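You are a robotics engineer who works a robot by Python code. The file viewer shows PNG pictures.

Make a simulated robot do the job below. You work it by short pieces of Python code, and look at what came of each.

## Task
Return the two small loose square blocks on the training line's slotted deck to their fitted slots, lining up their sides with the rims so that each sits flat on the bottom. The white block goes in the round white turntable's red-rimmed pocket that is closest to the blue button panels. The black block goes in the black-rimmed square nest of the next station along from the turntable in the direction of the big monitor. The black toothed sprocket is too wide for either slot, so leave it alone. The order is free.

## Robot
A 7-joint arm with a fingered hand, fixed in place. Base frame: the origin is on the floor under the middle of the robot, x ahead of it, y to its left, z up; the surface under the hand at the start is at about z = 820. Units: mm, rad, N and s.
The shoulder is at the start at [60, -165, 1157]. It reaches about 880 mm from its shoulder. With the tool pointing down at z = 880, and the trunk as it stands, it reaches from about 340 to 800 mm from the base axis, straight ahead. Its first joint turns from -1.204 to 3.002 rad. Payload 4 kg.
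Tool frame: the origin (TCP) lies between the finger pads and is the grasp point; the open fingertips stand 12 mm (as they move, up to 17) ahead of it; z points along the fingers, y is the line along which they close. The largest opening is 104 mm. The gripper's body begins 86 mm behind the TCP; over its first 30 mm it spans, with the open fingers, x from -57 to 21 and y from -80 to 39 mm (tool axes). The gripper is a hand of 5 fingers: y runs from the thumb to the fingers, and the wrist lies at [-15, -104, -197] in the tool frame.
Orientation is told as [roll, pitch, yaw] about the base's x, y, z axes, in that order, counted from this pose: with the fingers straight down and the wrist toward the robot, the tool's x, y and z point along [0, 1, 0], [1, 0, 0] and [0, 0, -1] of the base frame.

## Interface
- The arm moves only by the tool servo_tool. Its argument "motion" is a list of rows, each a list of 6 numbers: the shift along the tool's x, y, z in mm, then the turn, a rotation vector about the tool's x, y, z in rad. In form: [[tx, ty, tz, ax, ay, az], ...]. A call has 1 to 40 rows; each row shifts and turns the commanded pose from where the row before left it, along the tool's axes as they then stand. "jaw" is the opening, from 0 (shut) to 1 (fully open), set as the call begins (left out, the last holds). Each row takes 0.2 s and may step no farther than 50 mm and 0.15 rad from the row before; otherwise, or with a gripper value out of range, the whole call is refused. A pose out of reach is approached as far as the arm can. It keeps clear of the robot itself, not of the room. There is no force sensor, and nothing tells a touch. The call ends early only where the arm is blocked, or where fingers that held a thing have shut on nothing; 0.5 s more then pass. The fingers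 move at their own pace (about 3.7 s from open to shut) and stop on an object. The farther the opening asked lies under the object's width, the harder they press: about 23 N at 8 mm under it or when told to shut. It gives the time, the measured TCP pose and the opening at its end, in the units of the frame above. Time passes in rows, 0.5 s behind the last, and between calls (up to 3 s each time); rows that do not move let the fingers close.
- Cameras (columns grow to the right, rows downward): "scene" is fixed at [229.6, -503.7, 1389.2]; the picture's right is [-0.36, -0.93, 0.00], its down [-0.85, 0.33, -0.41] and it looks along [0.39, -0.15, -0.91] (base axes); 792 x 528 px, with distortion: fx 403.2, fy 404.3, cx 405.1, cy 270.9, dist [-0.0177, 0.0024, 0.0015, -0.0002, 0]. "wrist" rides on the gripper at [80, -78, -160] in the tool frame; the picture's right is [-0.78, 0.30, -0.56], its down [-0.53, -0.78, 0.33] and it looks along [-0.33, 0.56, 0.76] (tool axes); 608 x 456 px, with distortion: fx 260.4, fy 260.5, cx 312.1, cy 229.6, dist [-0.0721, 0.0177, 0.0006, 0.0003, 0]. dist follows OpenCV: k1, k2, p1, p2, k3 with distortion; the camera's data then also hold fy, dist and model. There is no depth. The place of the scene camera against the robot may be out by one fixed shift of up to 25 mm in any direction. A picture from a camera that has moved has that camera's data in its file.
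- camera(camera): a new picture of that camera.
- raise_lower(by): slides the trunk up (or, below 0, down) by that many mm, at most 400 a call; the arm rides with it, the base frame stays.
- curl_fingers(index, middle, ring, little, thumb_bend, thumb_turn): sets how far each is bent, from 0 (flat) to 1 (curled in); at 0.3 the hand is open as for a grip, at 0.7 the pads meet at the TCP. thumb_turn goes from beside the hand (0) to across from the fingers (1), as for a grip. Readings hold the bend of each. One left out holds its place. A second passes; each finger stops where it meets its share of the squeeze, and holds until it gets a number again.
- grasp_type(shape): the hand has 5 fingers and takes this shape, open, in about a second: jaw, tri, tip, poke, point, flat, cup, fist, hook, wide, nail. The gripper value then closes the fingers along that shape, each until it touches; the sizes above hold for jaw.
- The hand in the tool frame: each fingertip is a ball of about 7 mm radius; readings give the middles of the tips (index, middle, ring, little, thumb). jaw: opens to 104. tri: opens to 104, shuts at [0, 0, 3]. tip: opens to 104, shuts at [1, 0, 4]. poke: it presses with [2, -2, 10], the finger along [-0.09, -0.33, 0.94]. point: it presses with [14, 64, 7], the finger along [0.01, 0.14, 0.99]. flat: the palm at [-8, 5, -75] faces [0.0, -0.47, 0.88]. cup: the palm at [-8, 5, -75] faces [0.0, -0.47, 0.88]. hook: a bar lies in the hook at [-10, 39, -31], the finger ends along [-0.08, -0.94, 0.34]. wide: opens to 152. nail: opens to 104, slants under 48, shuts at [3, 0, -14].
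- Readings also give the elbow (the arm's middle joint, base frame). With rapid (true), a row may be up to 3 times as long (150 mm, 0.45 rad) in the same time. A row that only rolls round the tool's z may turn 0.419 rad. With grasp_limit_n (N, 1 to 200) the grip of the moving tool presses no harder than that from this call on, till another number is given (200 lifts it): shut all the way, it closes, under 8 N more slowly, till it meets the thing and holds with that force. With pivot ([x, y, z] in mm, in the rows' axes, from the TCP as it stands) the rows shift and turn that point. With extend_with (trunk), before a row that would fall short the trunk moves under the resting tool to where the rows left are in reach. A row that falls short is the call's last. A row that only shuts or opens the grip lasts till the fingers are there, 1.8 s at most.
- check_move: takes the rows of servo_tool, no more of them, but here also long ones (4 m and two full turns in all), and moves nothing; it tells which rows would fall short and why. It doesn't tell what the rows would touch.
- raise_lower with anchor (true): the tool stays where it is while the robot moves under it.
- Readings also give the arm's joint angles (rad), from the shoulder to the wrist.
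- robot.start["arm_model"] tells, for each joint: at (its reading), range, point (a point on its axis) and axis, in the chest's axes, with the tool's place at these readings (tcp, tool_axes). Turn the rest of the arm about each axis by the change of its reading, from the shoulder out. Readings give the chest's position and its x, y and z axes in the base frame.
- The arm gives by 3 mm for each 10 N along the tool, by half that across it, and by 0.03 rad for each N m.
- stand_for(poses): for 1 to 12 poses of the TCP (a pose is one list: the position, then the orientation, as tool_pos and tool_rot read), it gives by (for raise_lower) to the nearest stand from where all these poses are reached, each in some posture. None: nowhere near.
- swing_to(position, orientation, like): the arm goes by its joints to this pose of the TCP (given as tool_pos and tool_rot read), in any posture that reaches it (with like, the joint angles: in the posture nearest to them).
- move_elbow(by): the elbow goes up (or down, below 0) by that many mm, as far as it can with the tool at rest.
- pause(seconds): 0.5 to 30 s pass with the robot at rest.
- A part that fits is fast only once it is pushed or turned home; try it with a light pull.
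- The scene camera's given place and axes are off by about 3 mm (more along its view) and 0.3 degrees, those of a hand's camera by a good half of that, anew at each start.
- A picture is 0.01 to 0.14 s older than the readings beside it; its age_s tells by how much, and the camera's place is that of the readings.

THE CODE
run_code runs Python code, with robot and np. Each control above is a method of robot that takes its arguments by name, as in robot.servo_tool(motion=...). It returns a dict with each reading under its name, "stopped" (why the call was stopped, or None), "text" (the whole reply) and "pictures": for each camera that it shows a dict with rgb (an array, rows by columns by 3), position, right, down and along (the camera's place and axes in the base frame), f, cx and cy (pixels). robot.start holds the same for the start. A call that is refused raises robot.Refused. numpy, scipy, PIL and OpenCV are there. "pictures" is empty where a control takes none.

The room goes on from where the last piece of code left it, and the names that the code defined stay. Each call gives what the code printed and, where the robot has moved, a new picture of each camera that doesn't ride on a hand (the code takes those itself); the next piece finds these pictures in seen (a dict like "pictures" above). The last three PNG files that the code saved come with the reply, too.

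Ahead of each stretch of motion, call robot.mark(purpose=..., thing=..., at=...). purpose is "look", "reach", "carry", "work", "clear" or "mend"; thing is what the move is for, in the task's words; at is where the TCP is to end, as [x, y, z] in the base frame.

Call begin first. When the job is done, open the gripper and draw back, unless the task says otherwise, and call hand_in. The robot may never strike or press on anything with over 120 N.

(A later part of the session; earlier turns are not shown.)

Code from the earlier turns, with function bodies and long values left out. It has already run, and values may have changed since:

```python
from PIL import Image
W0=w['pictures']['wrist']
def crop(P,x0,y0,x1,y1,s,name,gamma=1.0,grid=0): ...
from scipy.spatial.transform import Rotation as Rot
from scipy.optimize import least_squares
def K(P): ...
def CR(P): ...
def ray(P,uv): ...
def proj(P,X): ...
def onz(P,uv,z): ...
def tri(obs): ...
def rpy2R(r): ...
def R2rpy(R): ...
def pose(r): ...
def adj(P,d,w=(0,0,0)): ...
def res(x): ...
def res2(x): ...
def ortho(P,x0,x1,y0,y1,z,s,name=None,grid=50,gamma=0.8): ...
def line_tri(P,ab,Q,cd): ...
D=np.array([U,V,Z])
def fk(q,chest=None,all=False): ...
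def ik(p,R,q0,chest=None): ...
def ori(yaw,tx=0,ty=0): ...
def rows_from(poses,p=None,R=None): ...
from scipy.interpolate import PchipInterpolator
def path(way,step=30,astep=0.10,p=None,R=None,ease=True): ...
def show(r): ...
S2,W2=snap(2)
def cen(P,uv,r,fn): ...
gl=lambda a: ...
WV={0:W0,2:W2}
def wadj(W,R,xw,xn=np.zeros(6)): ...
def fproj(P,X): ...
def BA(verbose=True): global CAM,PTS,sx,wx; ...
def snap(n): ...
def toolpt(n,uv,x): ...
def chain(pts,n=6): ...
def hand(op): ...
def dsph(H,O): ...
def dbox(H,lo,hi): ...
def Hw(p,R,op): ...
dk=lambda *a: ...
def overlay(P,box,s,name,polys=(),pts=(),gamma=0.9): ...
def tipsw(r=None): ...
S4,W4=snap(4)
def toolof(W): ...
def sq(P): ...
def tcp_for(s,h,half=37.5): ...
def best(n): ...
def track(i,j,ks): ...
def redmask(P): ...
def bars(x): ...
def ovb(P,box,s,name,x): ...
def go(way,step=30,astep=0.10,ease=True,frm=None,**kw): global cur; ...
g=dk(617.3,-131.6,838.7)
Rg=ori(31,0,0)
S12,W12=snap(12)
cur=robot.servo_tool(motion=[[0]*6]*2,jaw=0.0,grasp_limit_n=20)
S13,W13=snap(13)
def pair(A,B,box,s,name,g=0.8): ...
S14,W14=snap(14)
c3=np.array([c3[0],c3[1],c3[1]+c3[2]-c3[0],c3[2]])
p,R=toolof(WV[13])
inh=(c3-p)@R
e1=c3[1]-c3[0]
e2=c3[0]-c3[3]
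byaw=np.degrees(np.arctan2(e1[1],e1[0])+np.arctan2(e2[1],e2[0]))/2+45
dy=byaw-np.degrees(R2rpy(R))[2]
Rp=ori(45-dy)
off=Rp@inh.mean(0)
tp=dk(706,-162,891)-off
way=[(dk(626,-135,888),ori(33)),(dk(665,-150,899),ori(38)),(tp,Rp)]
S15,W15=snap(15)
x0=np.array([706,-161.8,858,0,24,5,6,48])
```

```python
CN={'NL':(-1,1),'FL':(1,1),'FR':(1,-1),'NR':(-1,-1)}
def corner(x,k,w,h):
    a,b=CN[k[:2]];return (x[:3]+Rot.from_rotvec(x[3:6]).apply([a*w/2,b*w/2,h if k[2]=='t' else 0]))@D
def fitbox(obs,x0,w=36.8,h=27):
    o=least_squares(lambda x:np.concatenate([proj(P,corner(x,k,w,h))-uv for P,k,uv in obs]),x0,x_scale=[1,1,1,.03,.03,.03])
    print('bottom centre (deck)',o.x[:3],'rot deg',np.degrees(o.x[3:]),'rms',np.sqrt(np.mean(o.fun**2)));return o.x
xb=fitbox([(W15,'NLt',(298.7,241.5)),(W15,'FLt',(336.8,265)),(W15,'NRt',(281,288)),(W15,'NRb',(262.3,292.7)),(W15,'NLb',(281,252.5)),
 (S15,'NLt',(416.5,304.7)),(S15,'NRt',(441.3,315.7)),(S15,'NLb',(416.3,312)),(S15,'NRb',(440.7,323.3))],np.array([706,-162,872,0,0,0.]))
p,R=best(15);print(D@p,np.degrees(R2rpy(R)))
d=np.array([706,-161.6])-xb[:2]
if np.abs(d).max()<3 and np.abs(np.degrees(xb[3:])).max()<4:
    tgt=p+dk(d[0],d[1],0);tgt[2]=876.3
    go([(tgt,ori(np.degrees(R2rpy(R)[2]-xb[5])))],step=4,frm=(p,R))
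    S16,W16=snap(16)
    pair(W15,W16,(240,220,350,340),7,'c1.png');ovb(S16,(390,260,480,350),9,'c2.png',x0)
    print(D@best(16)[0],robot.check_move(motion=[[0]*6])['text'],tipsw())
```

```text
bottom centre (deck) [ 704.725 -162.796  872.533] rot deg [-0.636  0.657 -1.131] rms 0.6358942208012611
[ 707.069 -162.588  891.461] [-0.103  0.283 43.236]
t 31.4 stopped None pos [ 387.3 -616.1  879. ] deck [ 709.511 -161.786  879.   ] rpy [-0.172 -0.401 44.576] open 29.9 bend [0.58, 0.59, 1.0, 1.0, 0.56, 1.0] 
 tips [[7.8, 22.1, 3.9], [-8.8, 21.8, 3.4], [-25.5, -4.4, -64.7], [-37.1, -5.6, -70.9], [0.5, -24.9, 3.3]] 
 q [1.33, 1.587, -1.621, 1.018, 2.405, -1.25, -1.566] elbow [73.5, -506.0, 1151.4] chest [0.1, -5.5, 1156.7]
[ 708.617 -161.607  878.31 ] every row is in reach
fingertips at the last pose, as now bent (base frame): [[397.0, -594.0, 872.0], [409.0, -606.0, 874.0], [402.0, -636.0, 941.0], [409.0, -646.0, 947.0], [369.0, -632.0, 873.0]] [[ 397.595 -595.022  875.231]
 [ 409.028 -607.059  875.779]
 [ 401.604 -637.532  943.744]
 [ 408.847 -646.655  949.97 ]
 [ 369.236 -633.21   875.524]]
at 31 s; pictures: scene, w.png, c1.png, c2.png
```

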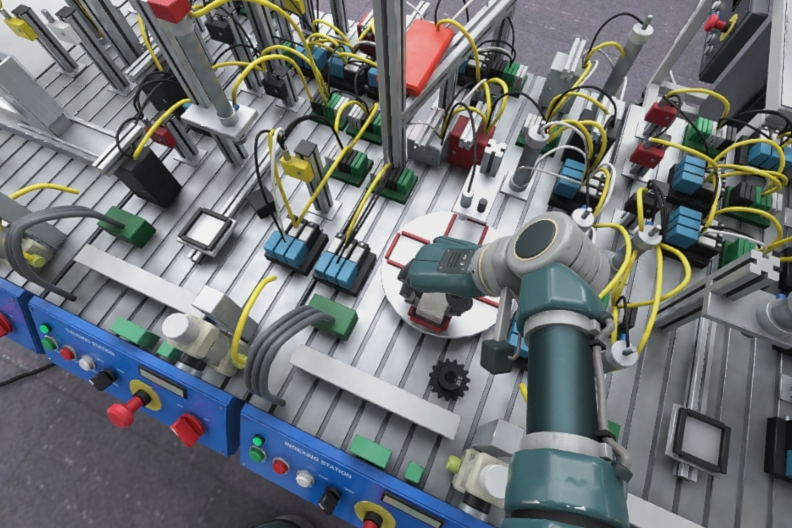

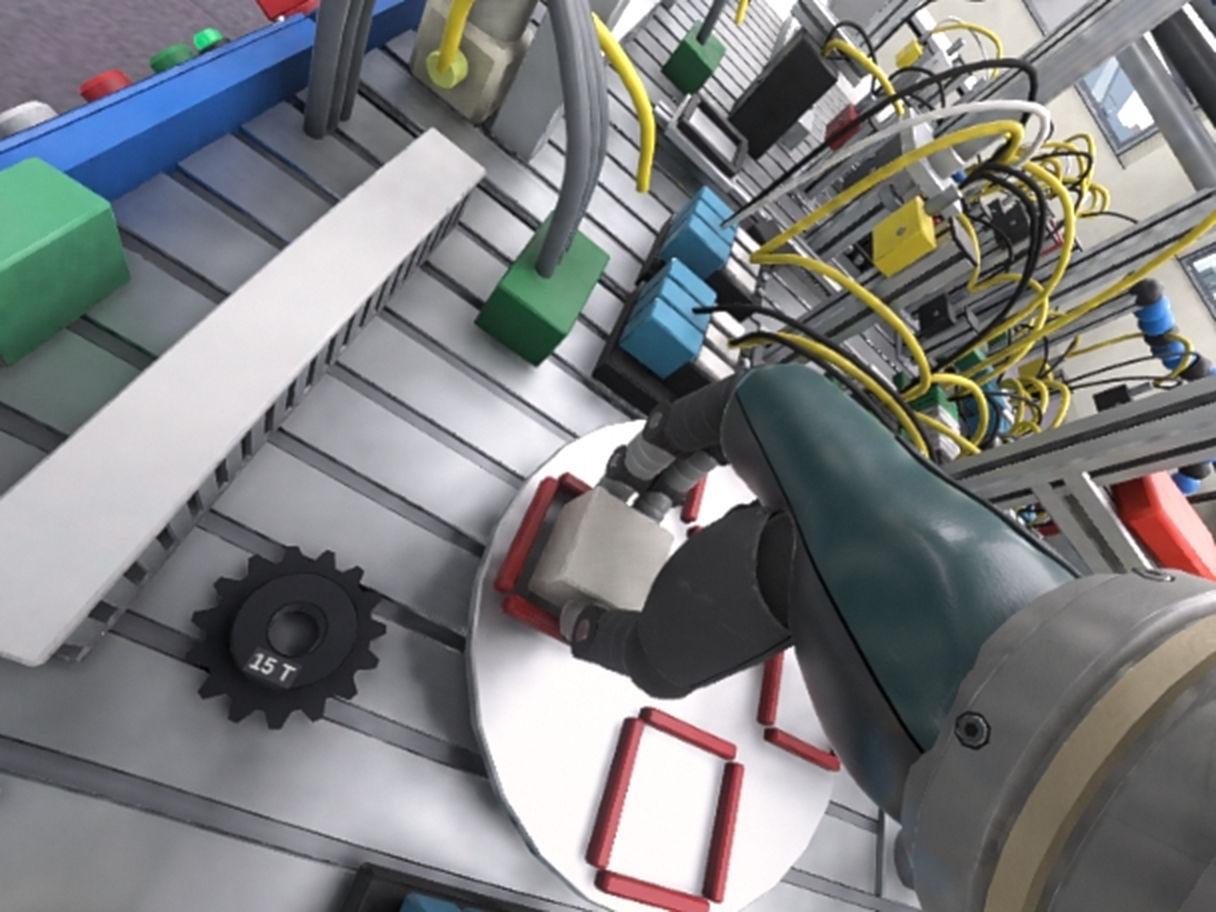

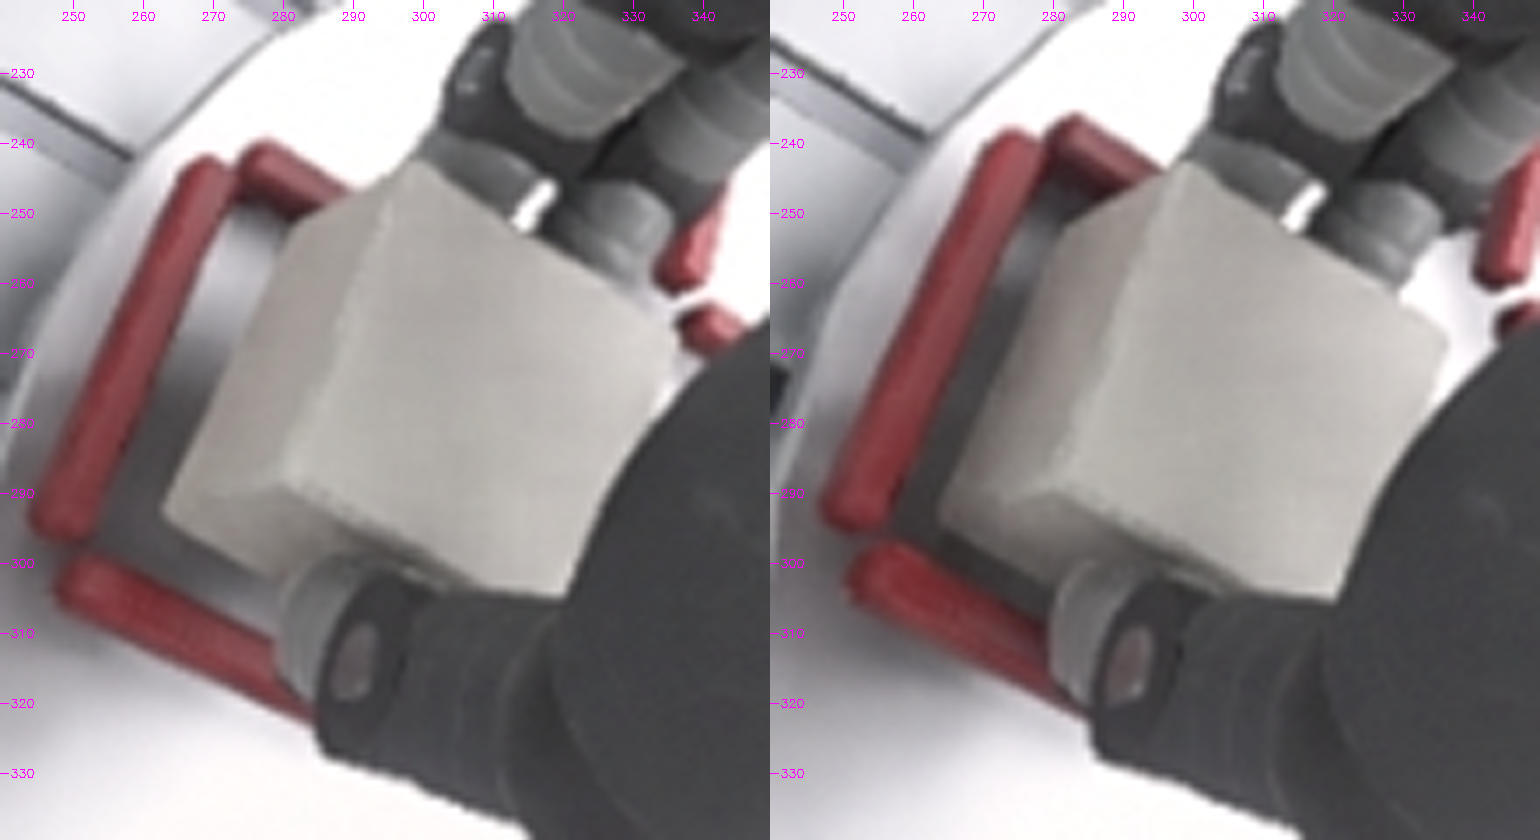

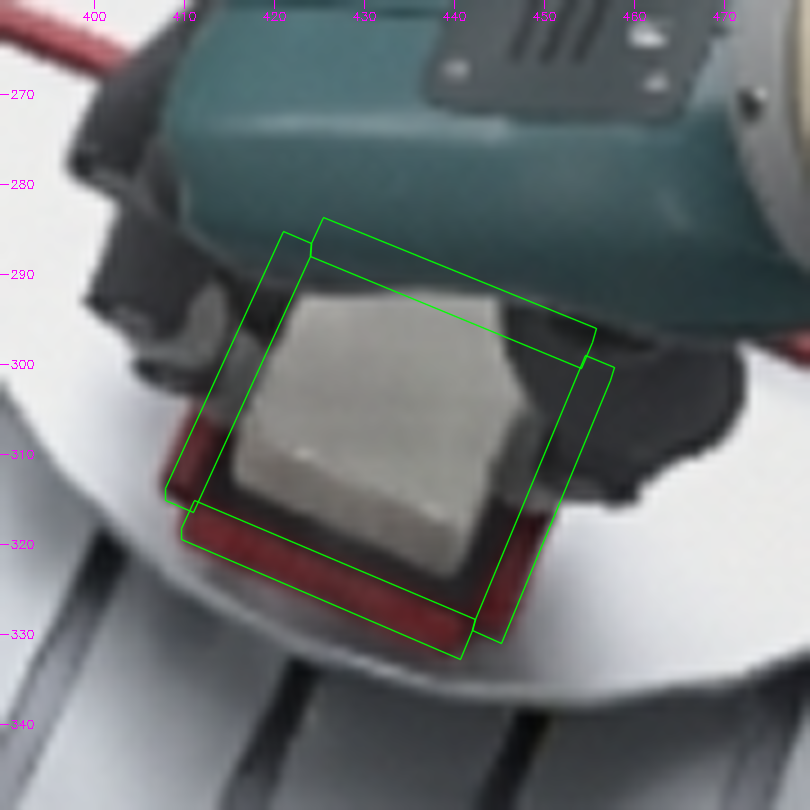

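```python
crop(W16,340,10,560,190,6,'c1.png',0.9,10)
crop(W4,430,60,608,300,5,'c2.png',0.9,10)
crop(S2,130,0,400,280,4,'c3.png',0.8,10)
```

```text
at 31 s; pictures: c1.png, c2.png, c3.png
```

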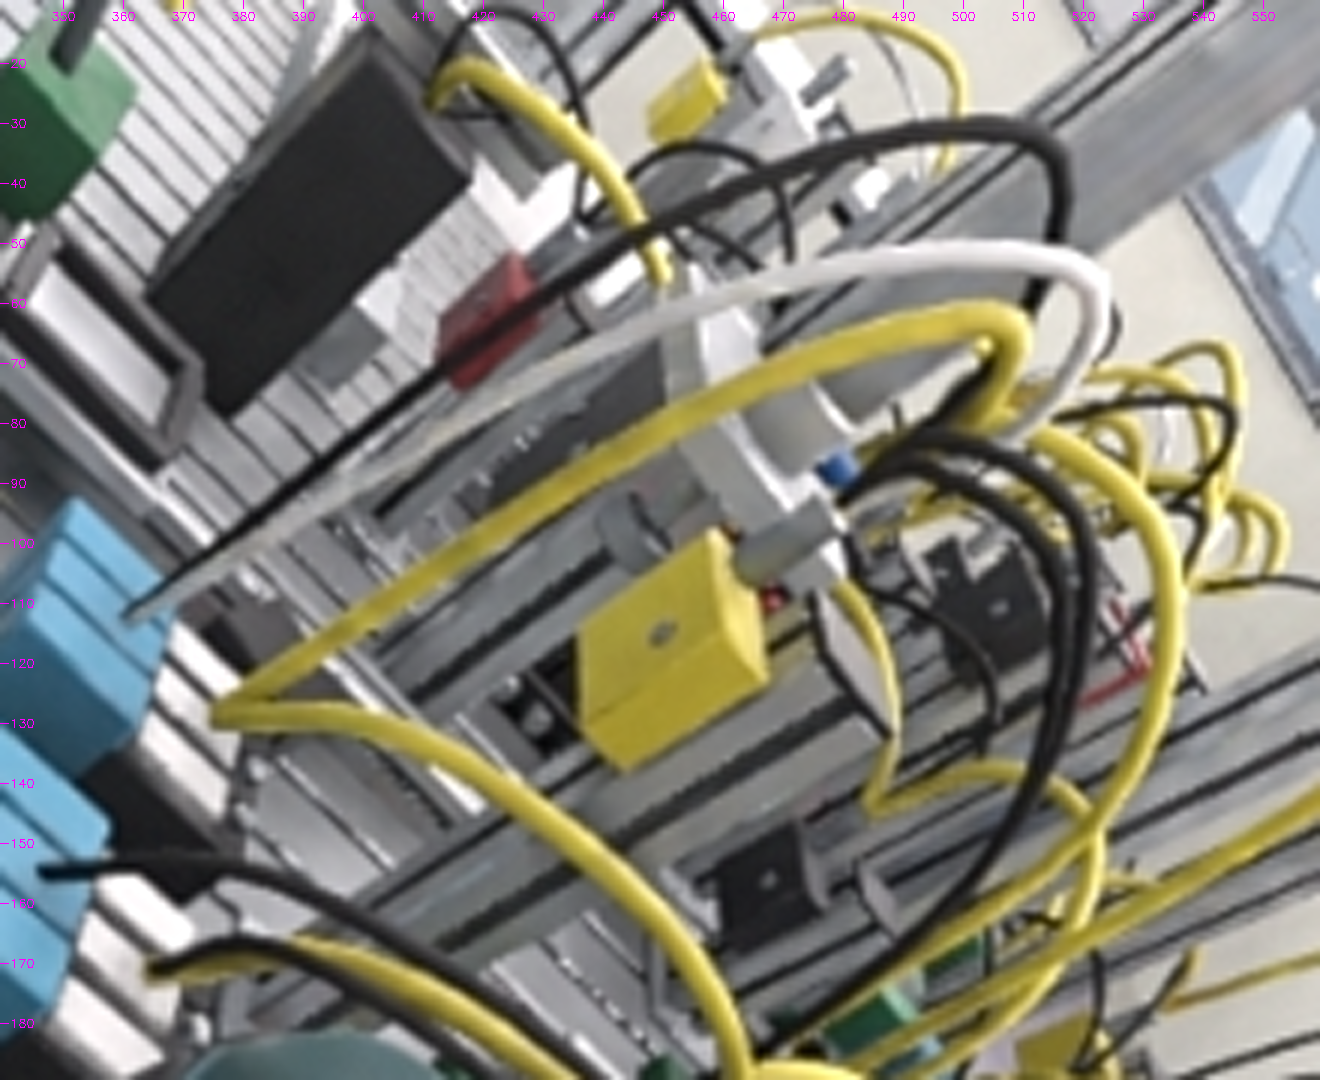

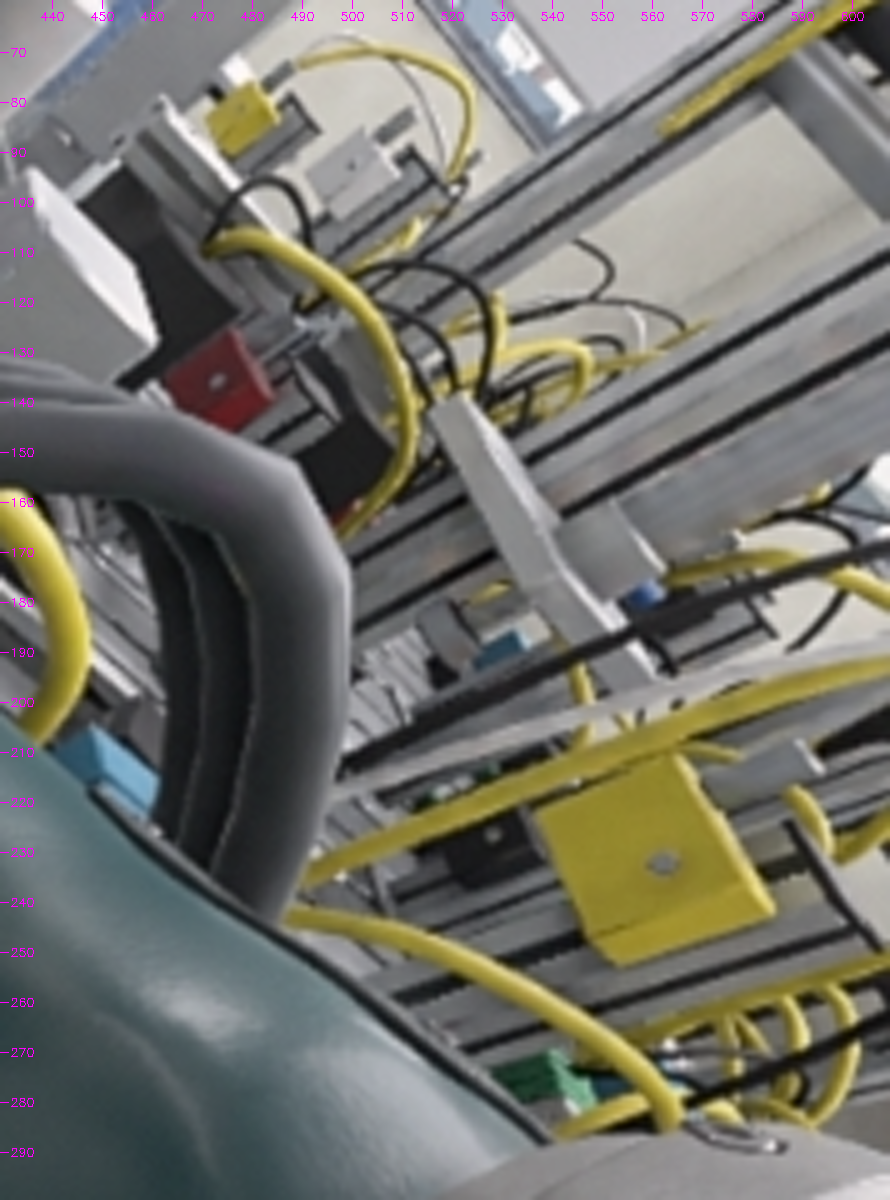

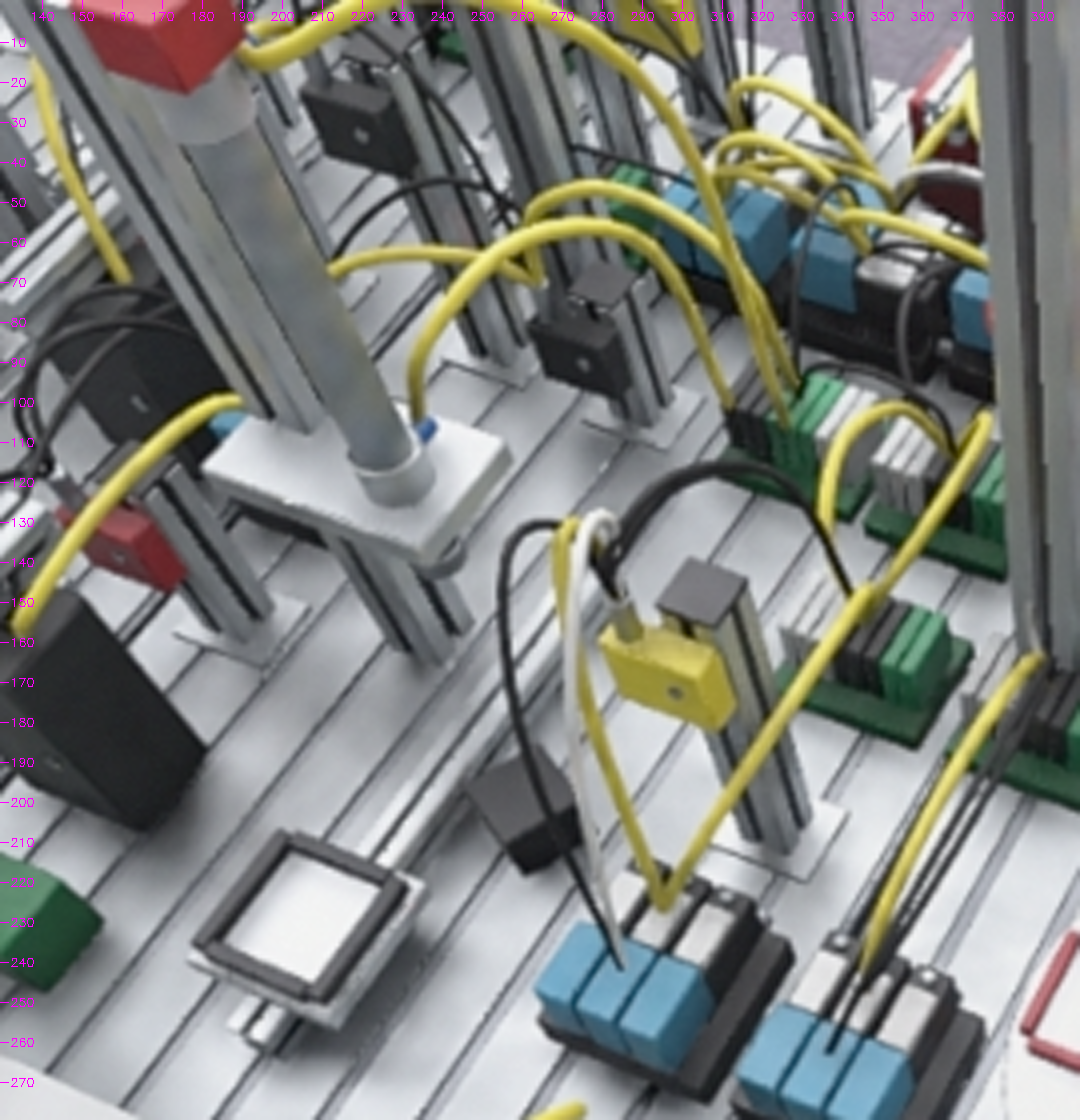

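```python
SC=CAM['S']
def curve(sa,P,wb_):
    wb_=np.array(wb_,float);cd=PchipInterpolator(np.arange(len(wb_)),wb_)(np.linspace(0,len(wb_)-1,400));rs=ray(P,cd);out=[];j0=0
    for a in sa:
        d=ray(SC,a);n=np.cross(d,P['position']-SC['position']);n/=np.linalg.norm(n)
        e=np.abs(rs@n);j=np.argmin(e+1e-5*np.abs(np.arange(400)-j0));j0=j
        X,er=tri([(SC,a),(P,cd[j])]);out.append(X);print(X.round(0),(D@X).round(0),cd[j].round(0),er[1])
    return np.array(out)
blk=curve([(285,242),(277,224),(268,205),(260,185),(256,165),(255.5,150),(257,137),(262,131)],W16,[(360,111),(380,96),(410,72),(440,52),(470,37),(490,31.5),(505,30.5),(514,35),(516.5,43)])
print();wh=curve([(285,242),(279,220),(275,200),(272.5,180),(272,160),(274,140),(279,128)],W16,[(360,112),(390,93),(420,76),(450,62),(480,53),(505,51),(520,54),(523,61)])
print();ye=curve([(295,226),(285,205),(277,183),(272,162),(269.5,145),(271,131)],W16,[(377,127),(400,110),(430,91),(460,75),(485,65),(502,62),(509,66)])
ob={'sens_screw':((298.3,172.5),(450,115)),'sens_NLt':((279.5,159.5),(459,97.5)),'sens_NRt':((303,168.5),(467.5,122.5)),'post_NR':((308.5,156),(488,132)),
'plate_NLt':((180,116),(453,55)),'plate_NRt':((234,135.5),(471,93)),'plate_FRt':((254.5,109),(480,106)),'bluefit':((236,107),(479,87.5)),'probe':((240.5,139),(444,98)),'blackbox_NRb':((165,207),(377,79)),'blackbox_FRb':((181,187),(377,79))}
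for k,(a,b) in ob.items():
    X,e=tri([(SC,a),(W16,b)]);print(k,X.round(0),(D@X).round(0),e,proj(CAM[0],X).round(0))
for k,(a,b) in {'redcap':((177,13),(449,57.5)),'reg_top':((176,327),(240,206.5)),'gpost_FR':((226,294),(279.5,219)),'gpost_FL':((206,286),(273,199)),'gpost_NL':((192,305),(252.5,201)),'yhose_end':((275,277),(292,233)),'plNL':((180,116),(337,95)),'plNR':((234,135.5),(360,143.5))}.items():
    X,e=tri([(SC,a),(CAM[0],b)]);print(k,X.round(0),(D@X).round(0),e)
crop(S2,150,260,290,390,7,'c1.png',0.9,10)
crop(W0,240,20,470,200,5,'c2.png',0.9,10)
```

```text
[ 555. -442.  880.] [705.  80. 880.] [363. 109.] [-0. -0.]
[ 561. -444.  922.] [710.  83. 922.] [392.  86.] [0. 0.]
[ 568. -444.  960.] [716.  88. 960.] [422.  63.] [0. 0.]
[ 580. -445.  989.] [725.  95. 989.] [452.  46.] [0. 0.]
[ 591. -451. 1013.] [ 737.   99. 1013.] [481.  33.] [-0. -0.]
[ 602. -457. 1026.] [ 749.  103. 1026.] [501.  31.] [0. 0.]
[ 615. -464. 1032.] [ 763.  107. 1032.] [514.  35.] [0. 0.]
[ 623. -470. 1031.] [ 773.  108. 1031.] [516.  43.] [1.1 0.7]

[ 557. -442.  877.] [707.  81. 877.] [362. 111.] [-0. -0.]
[ 565. -448.  924.] [717.  83. 924.] [396.  89.] [0. 0.]
[ 572. -455.  961.] [726.  82. 961.] [429.  71.] [-0. -0.]
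[ 581. -462.  989.] [738.  84. 989.] [460.  58.] [0. 0.]
[ 593. -471. 1011.] [ 753.   86. 1011.] [489.  52.] [-0. -0.]
[ 609. -482. 1026.] [ 771.   90. 1026.] [515.  52.] [0. 0.]
[ 623. -491. 1028.] [ 788.   93. 1028.] [523.  61.] [1.5 1. ]

[ 578. -463.  877.] [736.  81. 877.] [379. 126.] [0. 0.]
[ 589. -462.  921.] [743.  90. 921.] [410. 104.] [0. 0.]
[ 599. -464.  959.] [752.  96. 959.] [442.  84.] [-0. -0.]
[ 609. -469.  990.] [762.  99. 990.] [473.  69.] [-0. -0.]
[ 621. -473. 1008.] [ 774.  104. 1008.] [495.  63.] [-0. -0.]
[ 635. -481. 1016.] [ 789.  109. 1016.] [509.  66.] [0.4 0.2]
sens_screw [ 616. -495.  947.] [786.  85. 947.] [array([-0.2,  0.2]), array([0.3, 0.2])] [371. 198.]
sens_NLt [ 637. -476.  960.] [787. 113. 960.] [array([-0.4,  0.4]), array([0.5, 0.4])] [371. 180.]
sens_NRt [ 614. -509.  958.] [794.  74. 958.] [array([ 3. , -2.8]), array([-3.9, -3.2])] [381. 200.]
post_NR [ 625. -525.  969.] [813.  70. 969.] [array([ 5.1, -4.1]), array([-6. , -5.4])] [393. 199.]
plate_NLt [ 783. -352.  951.] [802. 304. 951.] [array([-0.5,  0.7]), array([0.7, 0.4])] [335.  95.]
plate_NRt [ 720. -436.  954.] [817. 201. 954.] [array([ 6.7, -6.2]), array([-6.9, -5.9])] [361. 140.]
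plate_FRt [ 753. -464.  954.] [860. 204. 954.] [array([ 0.1, -0.1]), array([-0.1, -0. ])] [374. 139.]
bluefit [ 754. -439.  965.] [843. 223. 965.] [array([-0.5,  0.5]), array([0.5, 0.4])] [369. 127.]
probe [ 736. -425.  920.] [821. 220. 920.] [array([-0.6,  0.7]), array([0.7, 0.5])] [347. 142.]
blackbox_NRb [ 759. -267.  813.] [725. 348. 813.] [array([ 7.1, -9.5]), array([-8., -6.])] [265. 118.]
blackbox_FRb [ 770. -286.  819.] [746. 342. 819.] [array([-0.5,  0.8]), array([0.7, 0.4])] [275. 120.]
redcap [ 715. -428. 1139.] [ 809.  203. 1139.] [array([-4.5, -3.4]), array([-1.,  4.])]
reg_top [ 435. -312.  975.] [528.  87. 975.] [array([-0.5, -0.7]), array([-0.3,  0.8])]
gpost_FR [ 469. -364.  947.] [589.  74. 947.] [array([-0.4, -0.5]), array([-0.2,  0.6])]
gpost_FL [ 487. -343.  951.] [587. 101. 951.] [array([-0.4, -0.5]), array([-0.2,  0.5])]
gpost_NL [ 468. -323.  949.] [559. 103. 949.] [array([-0.1, -0.2]), array([-0.1,  0.2])]
yhose_end [ 511. -413.  870.] [653.  69. 870.] [array([-0.4, -0.7]), array([-0.3,  0.6])]
plNL [ 779. -354.  955.] [801. 300. 955.] [array([0., 0.]), array([ 0., -0.])]
plNR [ 691. -428.  969.] [792. 186. 969.] [array([2., 2.]), array([ 0.6, -2. ])]
at 31 s; pictures: c1.png, c2.png
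```

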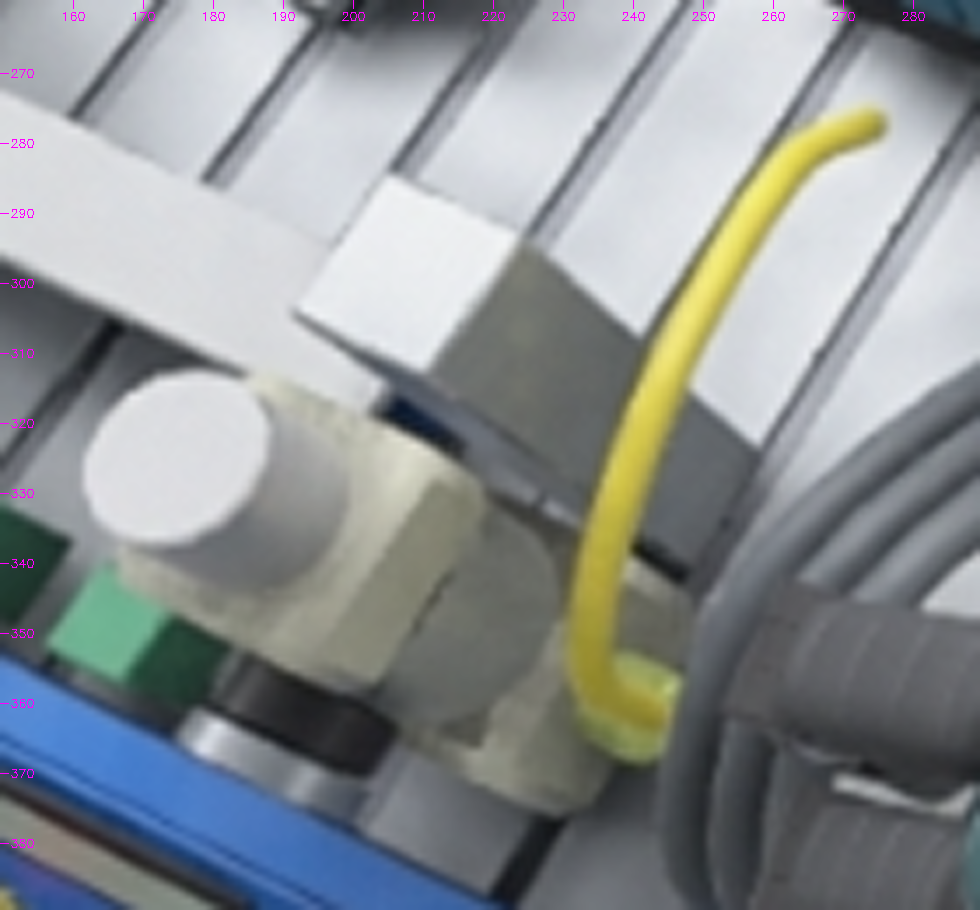

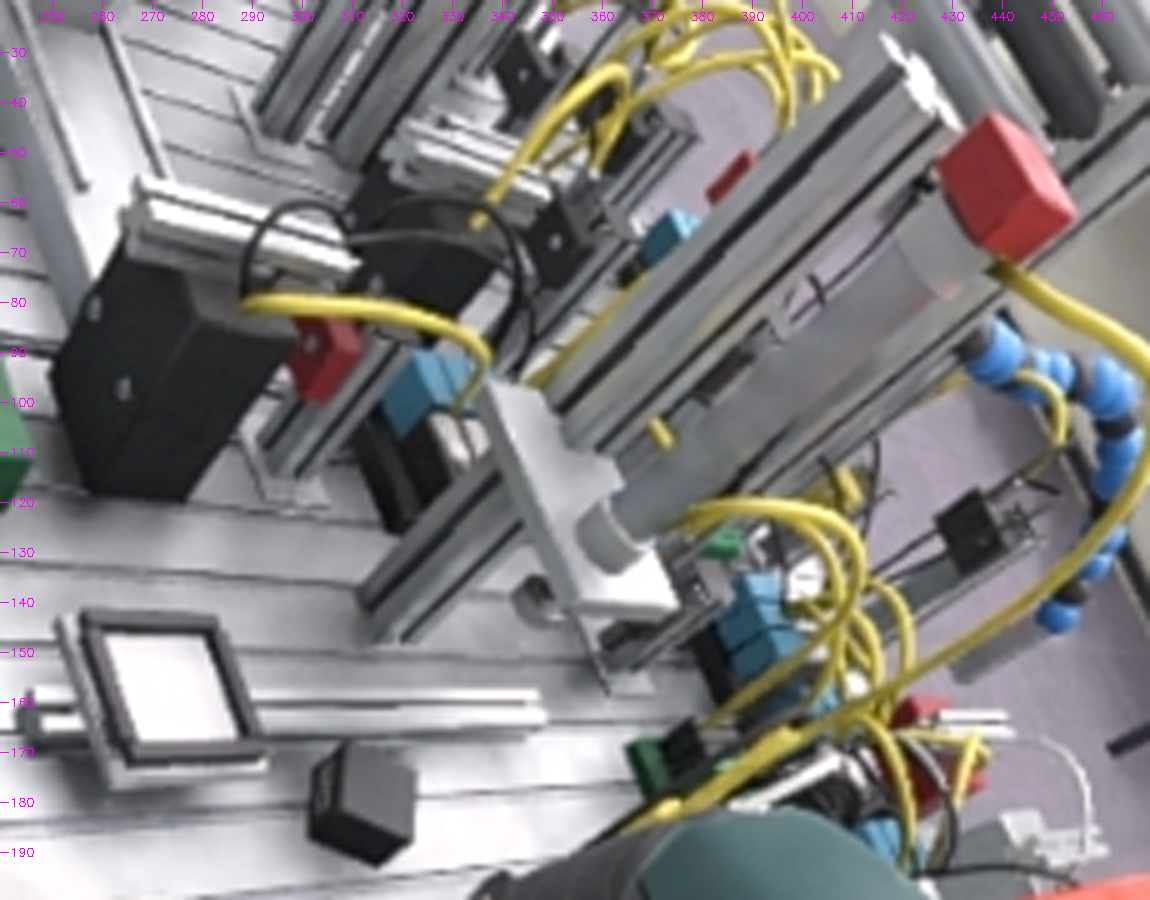

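```python
BOX={'plate':((800,201,940),(861,304,956)),'cyl':((804,205,912),(840,239,1150)),'col':((808,262,820),(845,300,1150)),'sens':((785,72,923),(803,114,985)),'post':((803,68,820),(842,102,972)),
'valve':((684,52,820),(775,114,874)),'nest':((648,188,820),(722,262,856)),'rail':((620,214,820),(900,236,838)),'reg':((500,60,820),(556,114,977)),'gpost':((557,72,820),(591,104,952)),
'bbox':((700,340,820),(750,400,940)),'duct2':((554,110,820),(585,372,861)),'hoses2':((700,-30,820),(900,80,950)),'yh':((530,40,820),(660,75,940)),'cab':((498,-40,820),(640,10,980)),'cab2':((498,340,820),(640,395,980))}
HO=np.concatenate([chain(np.c_[c,np.full(len(c),3)],5) for c in(blk,wh,ye)])
def clear(poses,op,q=None,verbose=True):
    q=np.array(cur['joint angles']) if q is None else q
    for p,R in poses:
        q,e=ik(p,R,q,cur['chest position']);J=fk(q,cur['chest position'],True)[2]
        arm=chain([np.r_[J[3],62],np.r_[J[4],52],np.r_[J[5],58]],10);H=Hw(p,R,op)
        d={k:dbox(H,*b) for k,b in BOX.items()};d['hose']=dsph(H,HO);a={k:dbox(arm,*b) for k,b in BOX.items()};a['hose']=dsph(arm,HO)
        ks=sorted(d,key=d.get)[:2];ka=min(a,key=a.get)
        if verbose: print((D@p).round(0),round(np.degrees(R2rpy(R)[2])),[(k,round(d[k])) for k in ks],'arm',ka,round(a[ka]),'q',q.round(2),'el',round(J[3][2]),round(e,1))
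p,R=best(16)
way1=[(dk(706,-161.6,915),ori(44)),(dk(665,-115,1012),ori(22)),(dk(635,25,1035),ori(-22)),(dk(648,150,1015),ori(-58)),(dk(690,192,965),ori(-72))]
P1=path(way1,step=35,astep=0.125,p=p,R=R)
way2=[(dk(745,188,905),ori(-75)),(dk(770,180.5,872),ori(-75)),(dk(772.7,180,840),ori(-75))]
P2=path(way2,step=18,p=way1[-1][0],R=way1[-1][1])
clear(P1+P2,54)
print(len(P1),robot.check_move(motion=rows_from(P1+P2,p,R))['text'])
```

```text
[ 707. -162.  896.] 44 [('hoses2', 74), ('cab', 87)] arm cab 208 q [ 1.35  1.59 -1.59  1.01  2.37 -1.29 -1.53] el 1153 0.0
[ 706. -162.  916.] 44 [('hoses2', 73), ('cab', 86)] arm cab 216 q [ 1.38  1.61 -1.55  1.04  2.31 -1.32 -1.48] el 1156 0.0
[ 702. -157.  940.] 42 [('hoses2', 73), ('cab', 81)] arm cab 223 q [ 1.41  1.65 -1.5   1.11  2.25 -1.33 -1.37] el 1159 0.0
[ 692. -146.  968.] 37 [('hoses2', 71), ('cab', 71)] arm cab 228 q [ 1.44  1.71 -1.44  1.24  2.18 -1.31 -1.19] el 1163 0.0
[ 679. -131.  995.] 30 [('cab', 60), ('hoses2', 73)] arm cab 232 q [ 1.45  1.77 -1.37  1.39  2.1  -1.25 -0.95] el 1166 0.0
[ 666. -116. 1012.] 22 [('cab', 51), ('hoses2', 75)] arm cab 232 q [ 1.44  1.81 -1.33  1.53  2.01 -1.19 -0.72] el 1169 0.0
[ 655.  -99. 1018.] 16 [('cab', 42), ('hoses2', 73)] arm cab 225 q [ 1.43  1.84 -1.3   1.65  1.92 -1.13 -0.51] el 1172 0.0
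[ 648.  -79. 1024.] 9 [('cab', 39), ('hoses2', 71)] arm cab 217 q [ 1.41  1.85 -1.27  1.75  1.8  -1.09 -0.26] el 1174 0.0
[ 642.  -54. 1029.] 1 [('cab', 42), ('hoses2', 72)] arm cab 207 q [ 1.4   1.82 -1.23  1.84  1.65 -1.08  0.02] el 1174 0.0
[ 639.  -28. 1032.] -6 [('cab', 42), ('hoses2', 76)] arm cab 200 q [ 1.4   1.77 -1.2   1.91  1.49 -1.12  0.29] el 1172 0.0
[ 637.   -1. 1034.] -14 [('cab', 44), ('hoses2', 78)] arm cab 194 q [ 1.4   1.7  -1.18  1.96  1.35 -1.2   0.55] el 1168 0.0
[ 635.   24. 1035.] -22 [('cab', 44), ('hoses2', 79)] arm cab 188 q [ 1.4   1.61 -1.17  1.98  1.23 -1.31  0.78] el 1163 0.0
[ 633.   50. 1034.] -29 [('cab', 52), ('reg', 64)] arm cab 178 q [ 1.41  1.51 -1.17  1.99  1.13 -1.43  0.98] el 1158 0.0
[ 631.   77. 1032.] -37 [('reg', 58), ('hose', 60)] arm cab 167 q [ 1.42  1.39 -1.18  1.98  1.04 -1.56  1.16] el 1153 0.0
[ 631.  104. 1028.] -44 [('reg', 55), ('hose', 55)] arm cab 155 q [ 1.43  1.28 -1.2   1.94  0.98 -1.67  1.31] el 1148 0.0
[ 635.  127. 1023.] -50 [('hose', 52), ('reg', 56)] arm cab 142 q [ 1.44  1.17 -1.22  1.87  0.93 -1.76  1.42] el 1144 0.0
[ 643.  145. 1017.] -56 [('hose', 49), ('reg', 67)] arm cab 129 q [ 1.44  1.09 -1.23  1.79  0.9  -1.81  1.51] el 1141 0.0
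[ 656.  158. 1009.] -61 [('hose', 44), ('hoses2', 75)] arm cab 118 q [ 1.44  1.02 -1.25  1.7   0.87 -1.84  1.56] el 1138 0.0
[669. 171. 995.] -65 [('hose', 43), ('hoses2', 74)] arm cab 106 q [ 1.43  0.96 -1.27  1.6   0.84 -1.84  1.61] el 1133 0.0
[680. 182. 979.] -69 [('hose', 45), ('sens', 71)] arm cab 94 q [ 1.41  0.9  -1.28  1.51  0.81 -1.84  1.65] el 1127 0.0
[690. 192. 965.] -72 [('hose', 51), ('cyl', 64)] arm cab 85 q [ 1.4   0.85 -1.29  1.43  0.79 -1.82  1.68] el 1122 0.0
[697. 192. 958.] -73 [('hose', 52), ('cyl', 57)] arm cab 82 q [ 1.4   0.84 -1.3   1.39  0.78 -1.8   1.68] el 1120 0.0
[707. 192. 948.] -73 [('plate', 47), ('hose', 48)] arm cab 78 q [ 1.39  0.82 -1.3   1.34  0.77 -1.77  1.68] el 1117 0.0
[718. 192. 936.] -74 [('plate', 36), ('cyl', 39)] arm cab 73 q [ 1.37  0.81 -1.31  1.29  0.76 -1.74  1.67] el 1113 0.0
[730. 190. 922.] -75 [('plate', 25), ('cyl', 30)] arm cab 68 q [ 1.36  0.79 -1.32  1.22  0.75 -1.69  1.66] el 1108 0.0
[743. 188. 908.] -75 [('plate', 18), ('cyl', 23)] arm cab 63 q [ 1.34  0.77 -1.32  1.16  0.74 -1.64  1.64] el 1104 0.0
[756. 185. 893.] -75 [('plate', 13), ('cyl', 18)] arm cab 58 q [ 1.33  0.76 -1.33  1.09  0.74 -1.59  1.62] el 1099 0.0
[768. 181. 879.] -75 [('plate', 11), ('cyl', 16)] arm cab 52 q [ 1.31  0.74 -1.33  1.02  0.73 -1.54  1.6 ] el 1094 0.0
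[771. 180. 864.] -75 [('plate', 9), ('nest', 12)] arm cab 46 q [ 1.29  0.73 -1.34  0.99  0.73 -1.5   1.6 ] el 1088 0.0
[772. 180. 851.] -75 [('nest', 8), ('plate', 8)] arm cab 38 q [ 1.28  0.72 -1.34  0.97  0.72 -1.48  1.61] el 1083 0.0
[773. 180. 840.] -75 [('nest', 4), ('rail', 8)] arm reg 32 q [ 1.26  0.71 -1.34  0.95  0.72 -1.46  1.61] el 1079 0.0
21 every row is in reach
fingertips at the last pose, as now bent (base frame): [[687.0, -438.0, 833.0], [671.0, -442.0, 834.0], [649.0, -421.0, 902.0], [636.0, -423.0, 908.0], [668.0, -394.0, 834.0]]
at 31 s; pictures: scene
```

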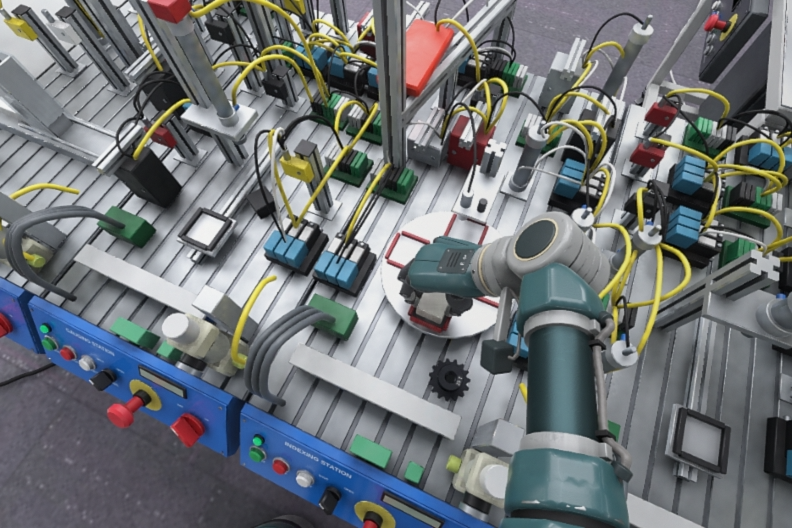

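```python
robot.mark(purpose='clear',thing='white block',at=dk(707,-161.6,915).tolist())
cur=robot.servo_tool(motion=[[0,0,-1.6,0,0,0],[0]*6,[0]*6],jaw=0.49);show(cur)
if cur['opening']>45:
    S17,W17=snap(17)
    robot.mark(purpose='reach',thing='black block',at=dk(772.7,180,840).tolist())
    way1=[(dk(707,-161.6,915),ori(44)),(dk(665,-115,1008),ori(22)),(dk(640,25,1025),ori(-22)),(dk(660,160,1000),ori(-61))]
    go(way1,step=33,astep=0.12,frm=best(17))
    S18,W18=snap(18)
    ovb(S18,(395,265,475,345),10,'c2.png',x0)
```

```text
t 32.4 stopped None pos [ 387.4 -615.   877.4] deck [ 708.804 -160.938  877.4  ] rpy [ 0.    -0.401 44.748] open 48.1 bend [0.5, 0.51, 1.0, 1.0, 0.53, 1.0] 
 tips [[8.9, 31.9, 4.5], [-7.8, 30.9, 3.5], [-25.6, -4.2, -63.6], [-37.6, -6.6, -69.2], [1.5, -34.6, 3.6]] 
 q [1.33, 1.587, -1.623, 1.019, 2.405, -1.25, -1.567] elbow [73.5, -506.0, 1151.4] chest [0.6, -5.8, 1156.5]
t 36.9 stopped None pos [ 581.5 -355.7 1000. ] deck [ 662.7    159.665 1000.   ] rpy [ -0.344  -0.057 -61.02 ] open 51.5 bend [0.5, 0.51, 0.95, 0.96, 0.5, 1.0] 
 tips [[9.5, 33.2, 4.1], [-7.6, 31.8, 3.4], [-25.6, -7.0, -55.7], [-37.3, -8.4, -61.8], [-0.3, -33.8, 3.7]] 
 q [1.436, 1.014, -1.264, 1.691, 0.855, -1.827, 1.567] elbow [256.5, -444.5, 1136.0] chest [1.9, -2.5, 1157.9]
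at 37 s; pictures: scene, w.png, c2.png
```

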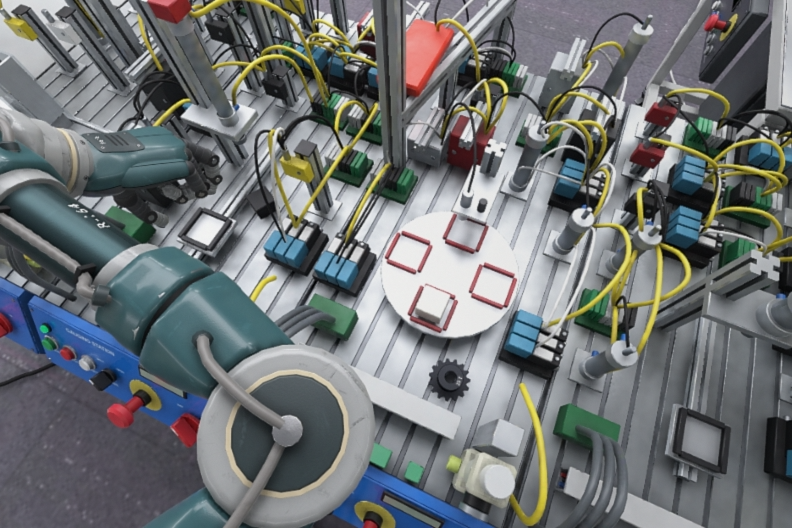

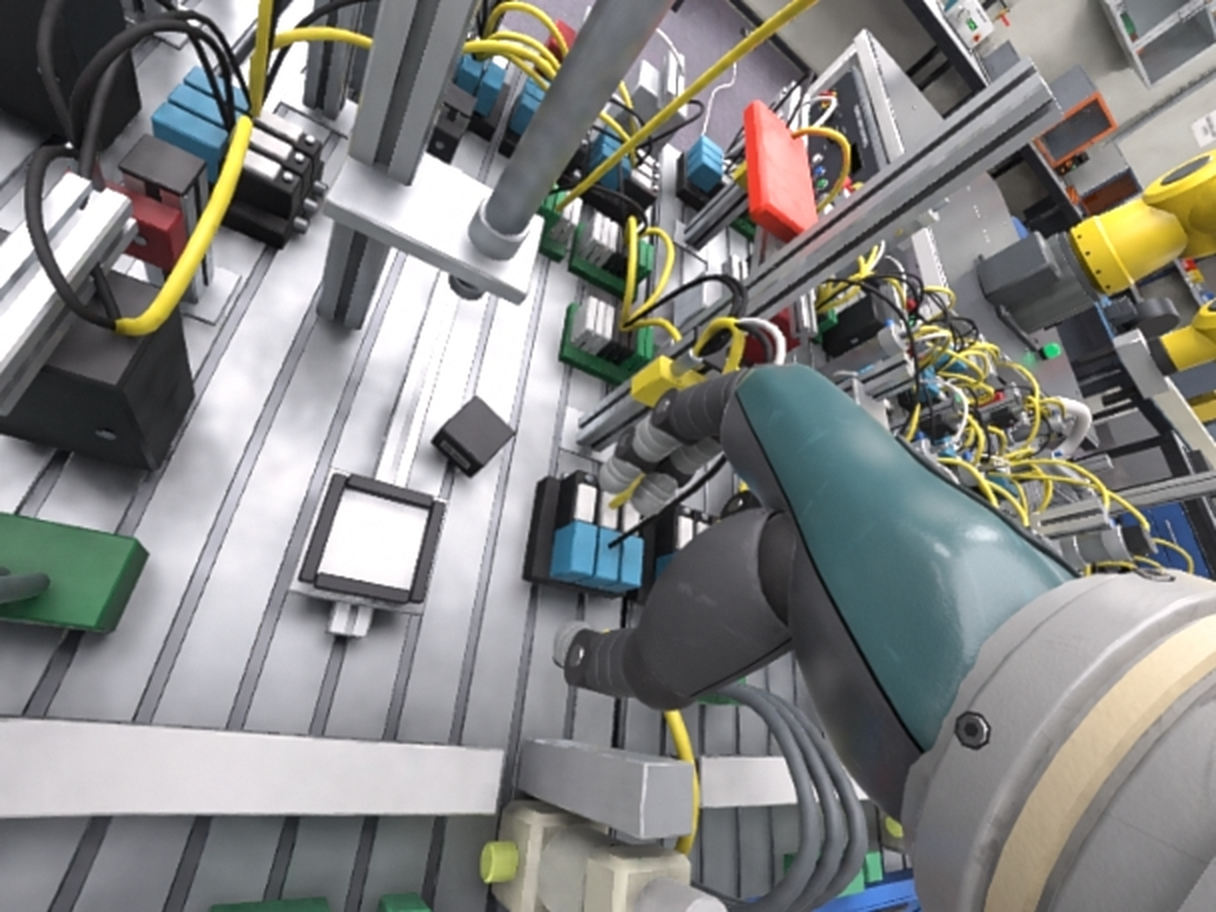

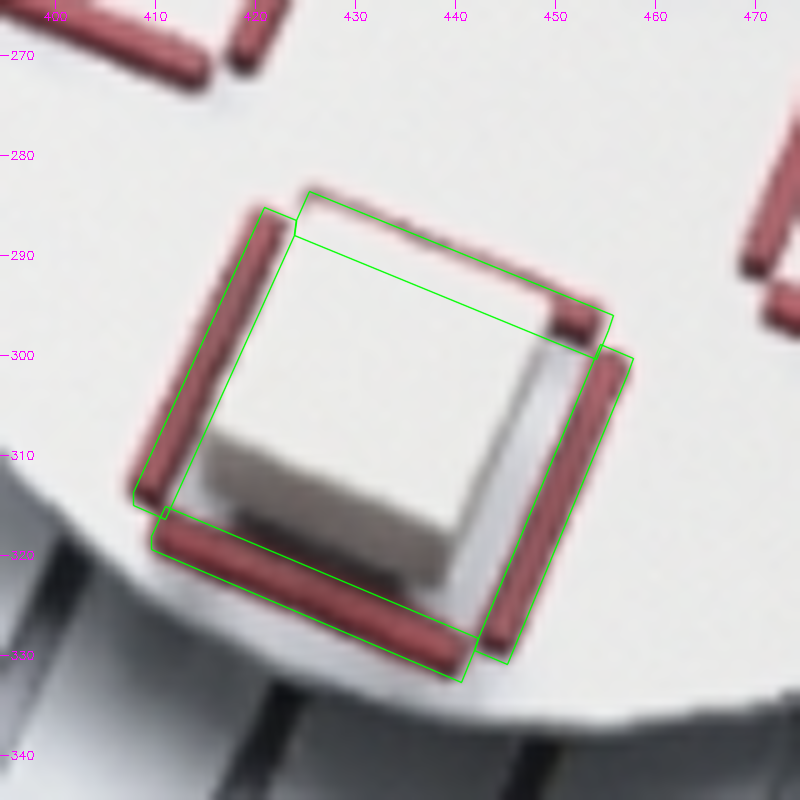

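```python
bb=np.array([PTS['bb_%d'%i] for i in(1,2,3,4)]);ne=np.array([PTS['nest_'+k] for k in('NL','FL','FR','NR')])
_=overlay(W18,(135,185,275,325),8,'c1.png',[],list(bb)+list(ne),0.6)
crop(S18,170,175,285,270,10,'c2.png',0.6,5)
crop(W18,360,0,608,200,4,'c3.png',0.8,20)
```

```text
at 37 s; pictures: c1.png, c2.png, c3.png
```

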